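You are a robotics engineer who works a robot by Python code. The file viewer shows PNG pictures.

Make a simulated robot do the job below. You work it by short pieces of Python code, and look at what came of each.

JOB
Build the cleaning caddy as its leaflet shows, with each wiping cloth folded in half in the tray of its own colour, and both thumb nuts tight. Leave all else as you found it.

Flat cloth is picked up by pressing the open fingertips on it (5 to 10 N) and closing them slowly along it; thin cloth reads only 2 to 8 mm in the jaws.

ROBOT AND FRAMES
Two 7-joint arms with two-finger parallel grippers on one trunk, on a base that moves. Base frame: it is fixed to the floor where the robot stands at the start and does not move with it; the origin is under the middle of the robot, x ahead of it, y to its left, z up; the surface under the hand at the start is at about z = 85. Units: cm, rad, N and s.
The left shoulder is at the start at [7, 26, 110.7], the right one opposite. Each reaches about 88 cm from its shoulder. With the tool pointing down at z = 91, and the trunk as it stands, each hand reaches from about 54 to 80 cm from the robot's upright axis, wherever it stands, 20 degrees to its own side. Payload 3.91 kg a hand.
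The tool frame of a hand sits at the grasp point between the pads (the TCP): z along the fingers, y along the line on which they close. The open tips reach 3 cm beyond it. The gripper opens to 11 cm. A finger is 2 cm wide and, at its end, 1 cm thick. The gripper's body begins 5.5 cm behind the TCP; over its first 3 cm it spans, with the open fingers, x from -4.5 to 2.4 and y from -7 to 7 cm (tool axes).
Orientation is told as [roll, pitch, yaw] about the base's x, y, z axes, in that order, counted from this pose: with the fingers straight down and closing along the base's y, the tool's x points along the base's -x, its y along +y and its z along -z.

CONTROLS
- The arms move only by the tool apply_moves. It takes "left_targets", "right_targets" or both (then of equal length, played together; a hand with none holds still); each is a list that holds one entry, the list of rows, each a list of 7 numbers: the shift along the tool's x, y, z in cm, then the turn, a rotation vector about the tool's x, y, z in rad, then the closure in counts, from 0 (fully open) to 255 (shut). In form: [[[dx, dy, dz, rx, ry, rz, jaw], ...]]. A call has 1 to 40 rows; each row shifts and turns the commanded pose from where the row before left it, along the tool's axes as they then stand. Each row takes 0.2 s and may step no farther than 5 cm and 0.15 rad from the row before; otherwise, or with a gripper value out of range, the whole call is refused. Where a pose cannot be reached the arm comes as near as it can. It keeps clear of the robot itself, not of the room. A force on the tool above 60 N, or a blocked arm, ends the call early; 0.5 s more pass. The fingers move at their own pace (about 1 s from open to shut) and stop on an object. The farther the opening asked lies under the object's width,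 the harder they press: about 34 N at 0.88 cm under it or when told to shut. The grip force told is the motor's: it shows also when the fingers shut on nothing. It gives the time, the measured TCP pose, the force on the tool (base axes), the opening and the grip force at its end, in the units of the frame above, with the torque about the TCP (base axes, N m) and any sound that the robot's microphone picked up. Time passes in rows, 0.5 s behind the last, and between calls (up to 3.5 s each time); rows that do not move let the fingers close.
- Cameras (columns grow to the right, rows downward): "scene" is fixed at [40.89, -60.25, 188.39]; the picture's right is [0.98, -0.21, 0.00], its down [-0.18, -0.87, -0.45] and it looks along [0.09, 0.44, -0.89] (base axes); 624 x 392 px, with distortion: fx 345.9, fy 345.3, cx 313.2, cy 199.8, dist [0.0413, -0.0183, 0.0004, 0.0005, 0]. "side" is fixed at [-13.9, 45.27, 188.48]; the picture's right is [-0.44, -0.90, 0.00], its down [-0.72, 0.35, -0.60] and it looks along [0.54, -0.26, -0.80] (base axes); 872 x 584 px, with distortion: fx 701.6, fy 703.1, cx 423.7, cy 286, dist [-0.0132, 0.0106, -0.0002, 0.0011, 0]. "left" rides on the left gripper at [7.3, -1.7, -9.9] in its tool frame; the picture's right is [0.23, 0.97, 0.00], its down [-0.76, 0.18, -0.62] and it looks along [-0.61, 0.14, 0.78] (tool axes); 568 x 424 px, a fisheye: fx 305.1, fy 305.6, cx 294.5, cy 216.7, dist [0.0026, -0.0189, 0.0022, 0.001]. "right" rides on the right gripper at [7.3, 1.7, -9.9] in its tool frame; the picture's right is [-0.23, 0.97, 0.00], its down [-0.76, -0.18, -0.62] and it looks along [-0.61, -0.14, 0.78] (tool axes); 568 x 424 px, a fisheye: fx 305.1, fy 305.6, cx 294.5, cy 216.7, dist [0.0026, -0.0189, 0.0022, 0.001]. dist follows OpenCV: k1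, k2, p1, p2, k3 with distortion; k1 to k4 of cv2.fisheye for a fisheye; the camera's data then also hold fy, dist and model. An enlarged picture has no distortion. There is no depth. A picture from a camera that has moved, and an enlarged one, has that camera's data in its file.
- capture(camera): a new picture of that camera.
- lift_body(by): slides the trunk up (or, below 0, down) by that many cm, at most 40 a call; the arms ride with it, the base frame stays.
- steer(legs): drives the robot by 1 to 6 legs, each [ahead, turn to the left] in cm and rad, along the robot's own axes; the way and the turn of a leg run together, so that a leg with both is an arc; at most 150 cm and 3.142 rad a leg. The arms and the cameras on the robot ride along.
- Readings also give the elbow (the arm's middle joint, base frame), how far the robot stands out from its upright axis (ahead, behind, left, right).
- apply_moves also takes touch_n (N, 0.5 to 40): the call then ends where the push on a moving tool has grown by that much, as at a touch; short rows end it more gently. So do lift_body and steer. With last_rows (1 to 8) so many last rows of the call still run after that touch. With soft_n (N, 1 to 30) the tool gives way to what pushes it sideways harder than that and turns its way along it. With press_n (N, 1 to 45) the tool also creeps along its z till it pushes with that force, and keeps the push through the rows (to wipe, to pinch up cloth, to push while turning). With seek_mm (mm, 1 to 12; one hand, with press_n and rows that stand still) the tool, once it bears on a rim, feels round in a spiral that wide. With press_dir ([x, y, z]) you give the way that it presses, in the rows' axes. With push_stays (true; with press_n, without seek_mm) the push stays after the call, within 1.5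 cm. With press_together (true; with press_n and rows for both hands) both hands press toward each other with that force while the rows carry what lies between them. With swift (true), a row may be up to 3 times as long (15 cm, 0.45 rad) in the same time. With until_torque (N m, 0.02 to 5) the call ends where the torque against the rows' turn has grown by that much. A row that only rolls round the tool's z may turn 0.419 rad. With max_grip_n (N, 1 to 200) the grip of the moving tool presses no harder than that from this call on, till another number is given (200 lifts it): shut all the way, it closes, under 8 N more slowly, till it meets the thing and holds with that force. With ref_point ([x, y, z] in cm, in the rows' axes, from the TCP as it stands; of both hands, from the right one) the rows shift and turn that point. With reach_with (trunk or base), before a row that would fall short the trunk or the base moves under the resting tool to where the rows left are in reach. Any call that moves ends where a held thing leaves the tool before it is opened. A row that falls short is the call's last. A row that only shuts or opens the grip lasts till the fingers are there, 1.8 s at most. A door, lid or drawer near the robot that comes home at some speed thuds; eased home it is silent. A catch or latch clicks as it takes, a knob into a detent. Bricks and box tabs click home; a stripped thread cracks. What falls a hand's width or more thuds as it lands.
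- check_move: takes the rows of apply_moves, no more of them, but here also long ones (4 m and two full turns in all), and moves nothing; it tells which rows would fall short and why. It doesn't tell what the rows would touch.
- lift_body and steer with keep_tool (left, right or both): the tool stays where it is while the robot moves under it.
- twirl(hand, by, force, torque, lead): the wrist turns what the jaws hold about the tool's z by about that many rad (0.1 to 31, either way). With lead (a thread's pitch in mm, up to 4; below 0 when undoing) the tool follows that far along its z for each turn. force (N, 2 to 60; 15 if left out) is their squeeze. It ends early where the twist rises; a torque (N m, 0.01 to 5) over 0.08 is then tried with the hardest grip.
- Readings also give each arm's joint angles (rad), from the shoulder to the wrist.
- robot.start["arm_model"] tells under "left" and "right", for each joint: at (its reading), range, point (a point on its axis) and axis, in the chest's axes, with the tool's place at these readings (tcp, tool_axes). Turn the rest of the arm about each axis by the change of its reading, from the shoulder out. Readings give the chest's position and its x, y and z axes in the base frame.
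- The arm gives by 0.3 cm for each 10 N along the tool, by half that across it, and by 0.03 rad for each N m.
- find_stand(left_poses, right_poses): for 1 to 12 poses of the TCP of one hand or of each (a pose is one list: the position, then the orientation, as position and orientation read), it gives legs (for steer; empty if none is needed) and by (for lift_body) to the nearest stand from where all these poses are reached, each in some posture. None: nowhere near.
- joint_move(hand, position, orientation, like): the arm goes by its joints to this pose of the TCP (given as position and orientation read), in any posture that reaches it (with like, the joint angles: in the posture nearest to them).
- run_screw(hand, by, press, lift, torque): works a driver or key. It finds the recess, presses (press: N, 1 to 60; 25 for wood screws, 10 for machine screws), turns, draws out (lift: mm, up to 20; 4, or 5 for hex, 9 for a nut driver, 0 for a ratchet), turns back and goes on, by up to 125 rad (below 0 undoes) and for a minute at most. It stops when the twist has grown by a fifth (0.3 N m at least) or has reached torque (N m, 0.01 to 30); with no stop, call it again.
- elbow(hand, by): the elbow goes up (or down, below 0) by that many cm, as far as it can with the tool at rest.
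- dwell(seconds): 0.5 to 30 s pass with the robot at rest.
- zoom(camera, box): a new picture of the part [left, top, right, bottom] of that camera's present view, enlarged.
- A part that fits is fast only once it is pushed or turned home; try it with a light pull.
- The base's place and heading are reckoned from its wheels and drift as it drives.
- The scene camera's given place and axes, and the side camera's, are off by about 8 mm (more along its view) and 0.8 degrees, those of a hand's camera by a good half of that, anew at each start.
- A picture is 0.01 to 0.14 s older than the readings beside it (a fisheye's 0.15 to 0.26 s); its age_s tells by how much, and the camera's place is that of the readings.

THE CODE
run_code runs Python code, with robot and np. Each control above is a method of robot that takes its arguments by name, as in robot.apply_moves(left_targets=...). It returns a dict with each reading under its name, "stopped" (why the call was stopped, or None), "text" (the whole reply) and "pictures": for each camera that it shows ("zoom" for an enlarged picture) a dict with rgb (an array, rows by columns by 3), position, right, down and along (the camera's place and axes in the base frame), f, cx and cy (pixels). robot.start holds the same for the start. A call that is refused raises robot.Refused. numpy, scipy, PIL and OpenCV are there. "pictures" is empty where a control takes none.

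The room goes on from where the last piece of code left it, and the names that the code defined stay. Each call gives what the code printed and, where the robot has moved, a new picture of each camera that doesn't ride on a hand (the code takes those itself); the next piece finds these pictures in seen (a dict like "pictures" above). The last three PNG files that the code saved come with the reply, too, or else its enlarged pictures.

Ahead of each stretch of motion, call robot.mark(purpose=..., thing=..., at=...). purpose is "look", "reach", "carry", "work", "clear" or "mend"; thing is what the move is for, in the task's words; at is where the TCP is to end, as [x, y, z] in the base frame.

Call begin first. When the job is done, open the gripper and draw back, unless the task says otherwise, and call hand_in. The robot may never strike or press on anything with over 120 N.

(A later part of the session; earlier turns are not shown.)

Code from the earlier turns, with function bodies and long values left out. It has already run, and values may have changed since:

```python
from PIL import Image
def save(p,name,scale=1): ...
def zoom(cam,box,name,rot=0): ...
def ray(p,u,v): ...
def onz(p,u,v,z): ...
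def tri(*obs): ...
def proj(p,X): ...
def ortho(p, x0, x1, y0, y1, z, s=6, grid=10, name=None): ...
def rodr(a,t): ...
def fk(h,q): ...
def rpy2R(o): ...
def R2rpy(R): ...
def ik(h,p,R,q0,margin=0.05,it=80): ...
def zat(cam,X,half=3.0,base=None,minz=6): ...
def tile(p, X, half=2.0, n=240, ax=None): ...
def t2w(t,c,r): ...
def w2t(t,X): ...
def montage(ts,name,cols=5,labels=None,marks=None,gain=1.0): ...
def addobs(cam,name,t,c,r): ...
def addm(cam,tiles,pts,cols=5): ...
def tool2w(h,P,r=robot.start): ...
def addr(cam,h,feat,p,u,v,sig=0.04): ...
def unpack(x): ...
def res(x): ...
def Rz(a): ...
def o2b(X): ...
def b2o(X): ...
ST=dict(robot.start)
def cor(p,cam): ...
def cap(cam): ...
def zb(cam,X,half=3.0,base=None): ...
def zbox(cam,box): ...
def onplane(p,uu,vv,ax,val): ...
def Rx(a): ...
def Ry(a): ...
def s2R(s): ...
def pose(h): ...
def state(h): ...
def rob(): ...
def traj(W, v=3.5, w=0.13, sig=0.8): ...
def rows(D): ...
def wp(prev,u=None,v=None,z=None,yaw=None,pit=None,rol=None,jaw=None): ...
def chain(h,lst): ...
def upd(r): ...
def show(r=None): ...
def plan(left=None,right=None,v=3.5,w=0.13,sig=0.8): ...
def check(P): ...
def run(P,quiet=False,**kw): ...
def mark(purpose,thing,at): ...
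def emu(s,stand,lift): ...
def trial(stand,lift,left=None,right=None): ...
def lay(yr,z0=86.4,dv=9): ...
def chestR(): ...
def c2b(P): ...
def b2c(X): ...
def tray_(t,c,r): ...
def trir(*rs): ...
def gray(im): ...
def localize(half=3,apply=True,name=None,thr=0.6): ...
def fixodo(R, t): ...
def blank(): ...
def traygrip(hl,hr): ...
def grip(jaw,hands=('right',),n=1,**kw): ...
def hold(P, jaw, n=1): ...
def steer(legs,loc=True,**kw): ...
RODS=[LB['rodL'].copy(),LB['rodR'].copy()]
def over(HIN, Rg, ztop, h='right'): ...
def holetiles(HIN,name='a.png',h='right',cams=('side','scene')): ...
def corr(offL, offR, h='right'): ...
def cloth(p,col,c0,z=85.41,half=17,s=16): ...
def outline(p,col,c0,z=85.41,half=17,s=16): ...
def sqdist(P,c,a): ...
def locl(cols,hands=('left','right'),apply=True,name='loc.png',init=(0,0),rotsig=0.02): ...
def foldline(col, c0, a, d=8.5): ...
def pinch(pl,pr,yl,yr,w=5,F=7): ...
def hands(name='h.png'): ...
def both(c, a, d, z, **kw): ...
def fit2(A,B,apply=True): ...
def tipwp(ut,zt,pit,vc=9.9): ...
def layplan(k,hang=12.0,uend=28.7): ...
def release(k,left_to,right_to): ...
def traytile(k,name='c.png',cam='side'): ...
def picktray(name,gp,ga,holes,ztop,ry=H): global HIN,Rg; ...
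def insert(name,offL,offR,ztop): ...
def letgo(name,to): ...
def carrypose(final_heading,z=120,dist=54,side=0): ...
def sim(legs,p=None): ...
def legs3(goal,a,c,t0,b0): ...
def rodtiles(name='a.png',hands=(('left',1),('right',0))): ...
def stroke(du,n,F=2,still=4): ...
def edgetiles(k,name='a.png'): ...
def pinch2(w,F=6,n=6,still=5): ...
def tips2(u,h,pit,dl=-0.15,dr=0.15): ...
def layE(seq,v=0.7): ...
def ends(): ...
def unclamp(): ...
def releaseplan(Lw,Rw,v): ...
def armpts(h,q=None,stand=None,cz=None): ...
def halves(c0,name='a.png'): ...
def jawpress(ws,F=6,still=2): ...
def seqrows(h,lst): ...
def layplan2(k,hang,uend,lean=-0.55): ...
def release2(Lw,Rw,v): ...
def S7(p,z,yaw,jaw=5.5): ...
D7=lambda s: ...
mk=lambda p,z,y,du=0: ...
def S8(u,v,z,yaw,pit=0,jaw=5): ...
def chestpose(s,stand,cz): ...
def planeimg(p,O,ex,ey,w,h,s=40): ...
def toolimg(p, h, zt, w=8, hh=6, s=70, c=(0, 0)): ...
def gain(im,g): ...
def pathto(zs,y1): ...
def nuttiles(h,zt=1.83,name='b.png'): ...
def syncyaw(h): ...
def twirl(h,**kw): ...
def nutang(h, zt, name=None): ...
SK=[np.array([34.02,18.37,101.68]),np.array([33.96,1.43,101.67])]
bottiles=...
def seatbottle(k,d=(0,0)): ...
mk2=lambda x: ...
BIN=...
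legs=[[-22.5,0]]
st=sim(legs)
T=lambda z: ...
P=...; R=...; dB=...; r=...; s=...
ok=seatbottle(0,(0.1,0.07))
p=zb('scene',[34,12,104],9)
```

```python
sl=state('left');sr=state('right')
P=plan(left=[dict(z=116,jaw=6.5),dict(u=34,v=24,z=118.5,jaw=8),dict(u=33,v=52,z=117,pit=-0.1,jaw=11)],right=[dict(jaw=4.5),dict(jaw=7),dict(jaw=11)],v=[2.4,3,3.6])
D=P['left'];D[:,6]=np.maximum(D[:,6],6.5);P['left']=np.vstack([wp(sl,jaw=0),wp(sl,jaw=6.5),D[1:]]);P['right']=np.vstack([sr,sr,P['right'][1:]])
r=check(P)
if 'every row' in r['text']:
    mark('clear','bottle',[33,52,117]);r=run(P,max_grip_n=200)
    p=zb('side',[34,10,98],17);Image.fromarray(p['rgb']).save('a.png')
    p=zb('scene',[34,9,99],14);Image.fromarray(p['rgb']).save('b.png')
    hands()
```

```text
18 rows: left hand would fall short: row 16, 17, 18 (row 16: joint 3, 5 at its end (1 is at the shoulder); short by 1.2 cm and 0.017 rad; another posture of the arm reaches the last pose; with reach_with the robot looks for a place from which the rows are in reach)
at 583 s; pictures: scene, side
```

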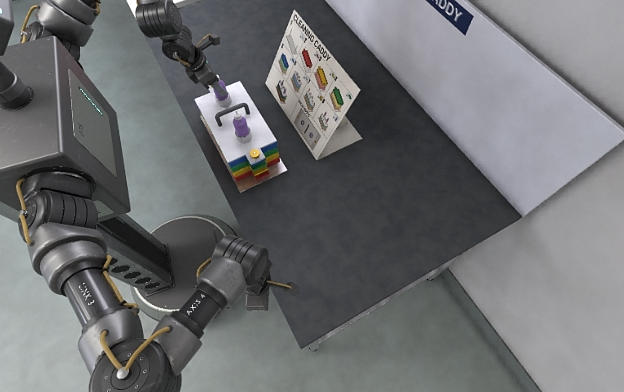

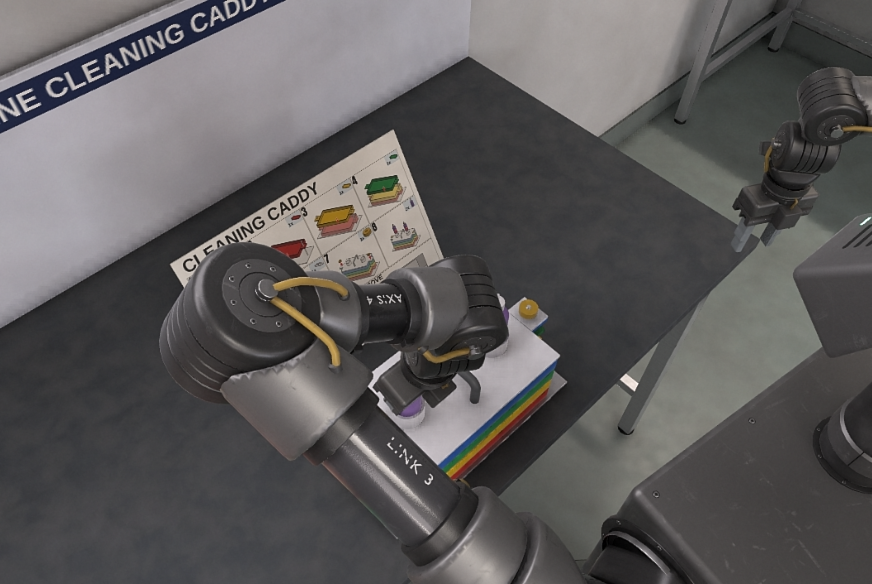

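```python
P=plan(left=[dict(z=116,jaw=6.5),dict(u=34,v=24,z=118.5,jaw=8),dict(u=35,v=45,z=116,pit=-0.2,jaw=11)],right=[dict(jaw=4.5),dict(jaw=7),dict(jaw=11)],v=[2.4,3,3.6])
D=P['left'];D[:,6]=np.maximum(D[:,6],6.5);P['left']=np.vstack([wp(sl,jaw=0),wp(sl,jaw=6.5),D[1:]]);P['right']=np.vstack([sr,sr,P['right'][1:]])
r=check(P)
if 'every row' in r['text']:
    mark('clear','bottle',[35,45,116]);r=run(P,max_grip_n=200)
    p=zb('side',[34,10,98],17);Image.fromarray(p['rgb']).save('a.png')
    p=zb('scene',[34,9,99],14);Image.fromarray(p['rgb']).save('b.png')
    hands()
```

```text
16 rows: every row is in reach
left [ 34.954  45.08  115.98   -3.136  -0.199   0.005  11.   ] w 10.81 F [0.1, 0.0, -0.2] T [0.01, 0.01, -0.01] grip 0.1 q [2.641, 1.143, -2.337, 2.175, -1.461, 0.278, -0.504] el [ 13.35  62.25 140.3 ]
right [ 18.067 -46.477  99.96    2.632   0.003   0.005  11.   ] w 10.92 F [-0.1, -0.2, -0.2] T [0.03, 0.0, -0.01] grip 0.2 q [2.091, 1.251, -2.217, 2.11, -1.363, 0.066, -0.401] el [ -2.15 -57.46 131.3 ]
t 587.1 robot [-13.205   5.975  -0.151] chest z 125.82 {"left joints allow a turn about the tool's z of": [2.443, -3.491], "right joints allow a turn about the tool's z of": [3.316, -2.618]}
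at 587 s; pictures: scene, side, a.png, b.png, h.png
```

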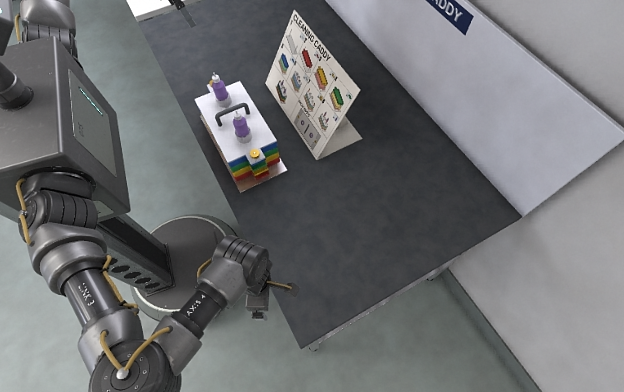

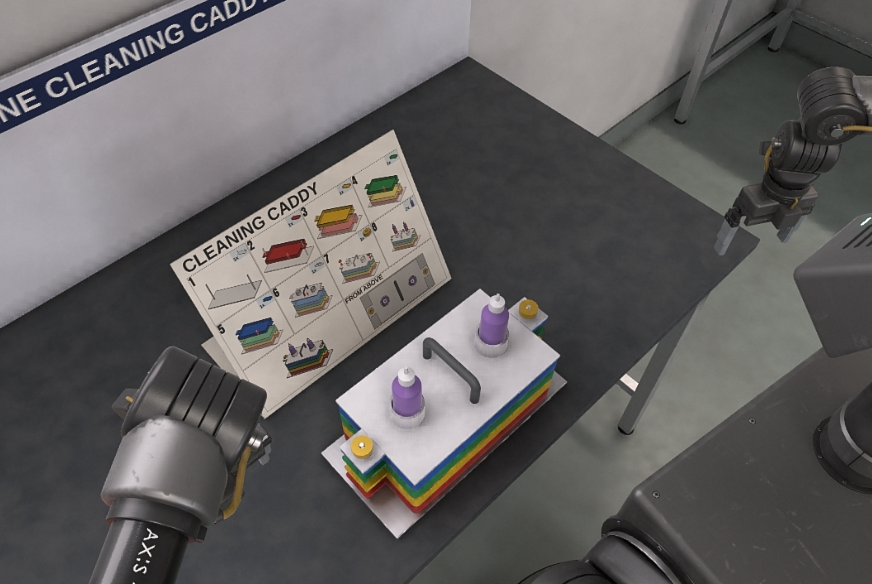

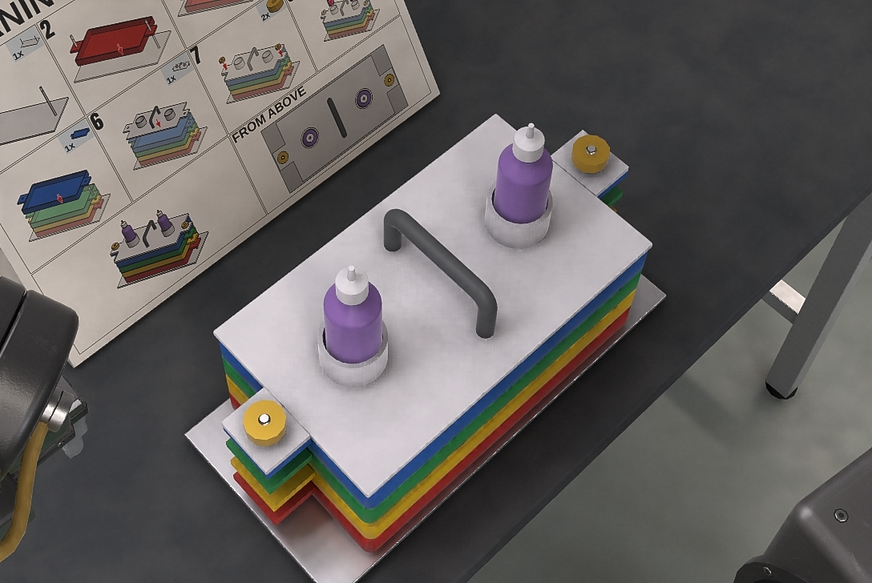

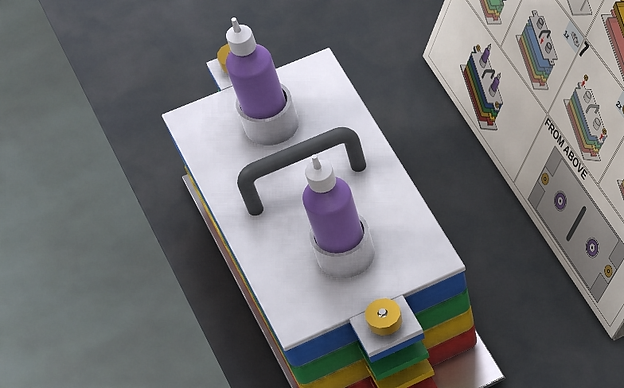

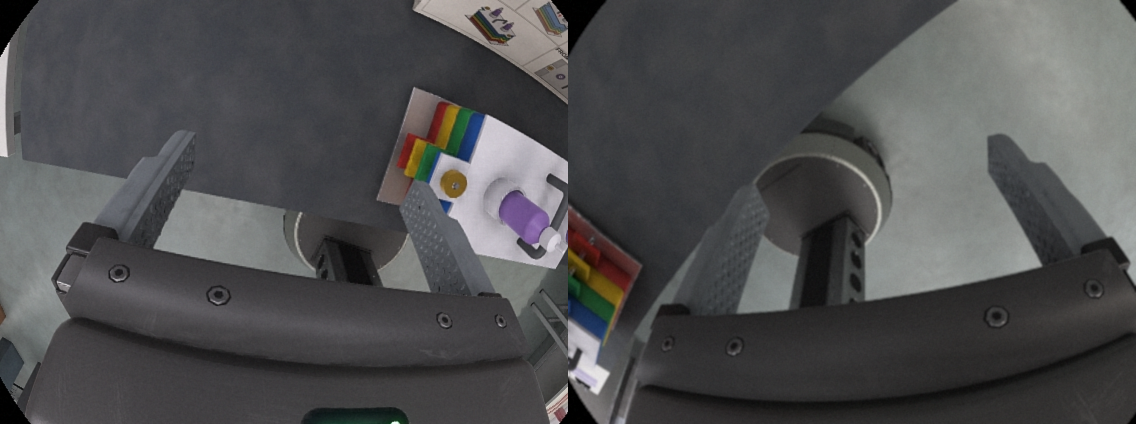

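```python
ts=[]
for X,rr in((np.r_[SK[0][:2],111.35],20),(np.r_[SK[1][:2],111.35],20),(np.r_[RODS[0][:2],100.25],42),(np.r_[RODS[1][:2],100.25],42)):
    for cam in('side','scene'):
        t=tile(zb(cam,X,2.5),X,half=1.5,n=300);t['marks']=[(150,150,rr)];ts.append(t)
montage(ts,'a.png',cols=4)
a=robot.start['pictures']['scene']['rgb'];b=robot.capture(camera='scene')['pictures']['scene']['rgb']
Image.fromarray(np.hstack([a,b])).save('b.png')
p=zb('scene',[34,-4,93],7);Image.fromarray(p['rgb']).save('c.png')
```

```text
at 587 s; pictures: a.png, b.png, c.png
```

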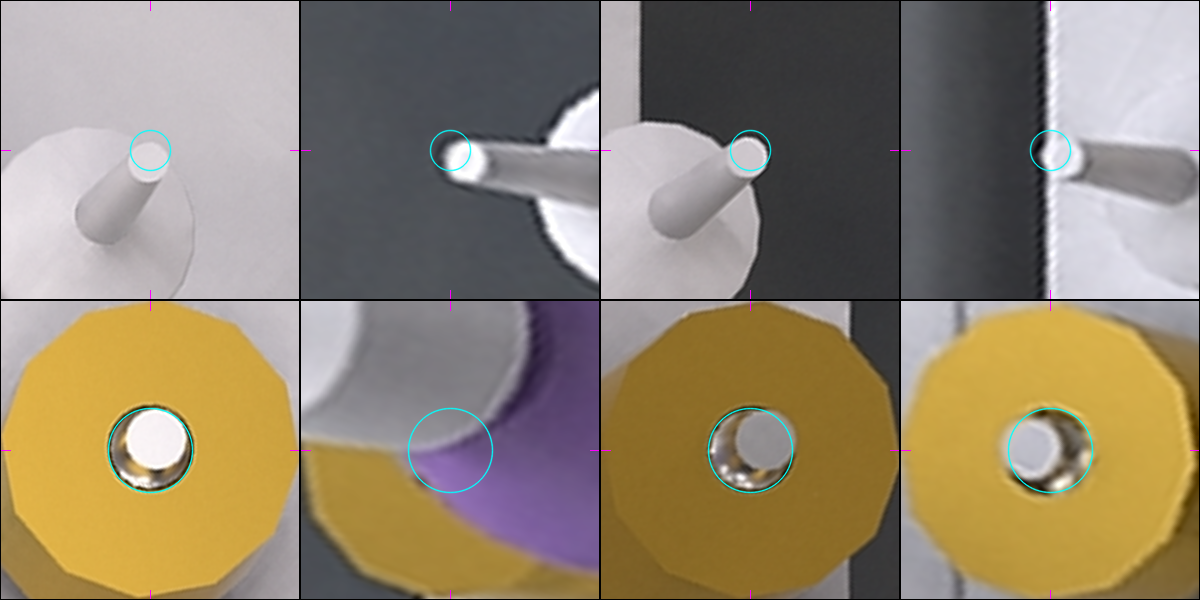

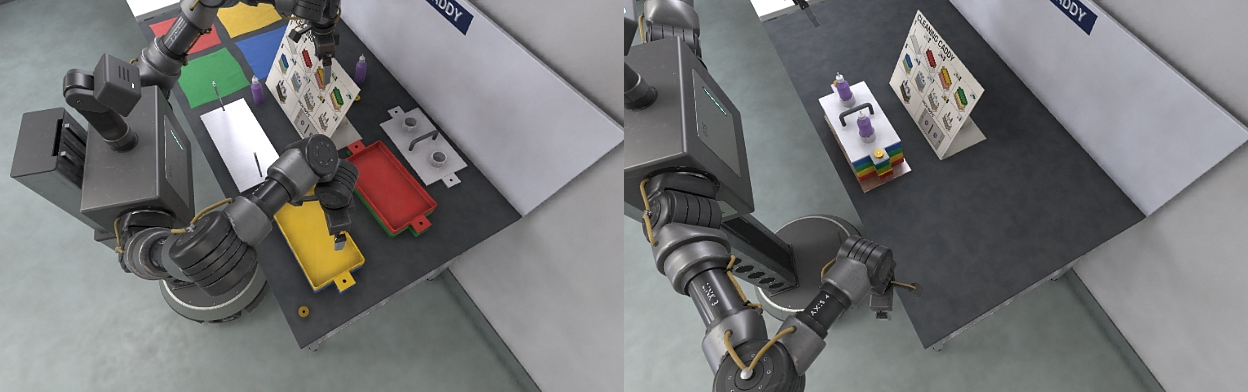

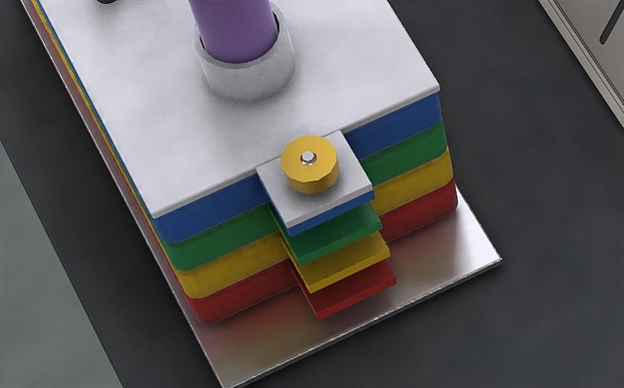

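Request:
hand_in()

```text
Handed in.
```

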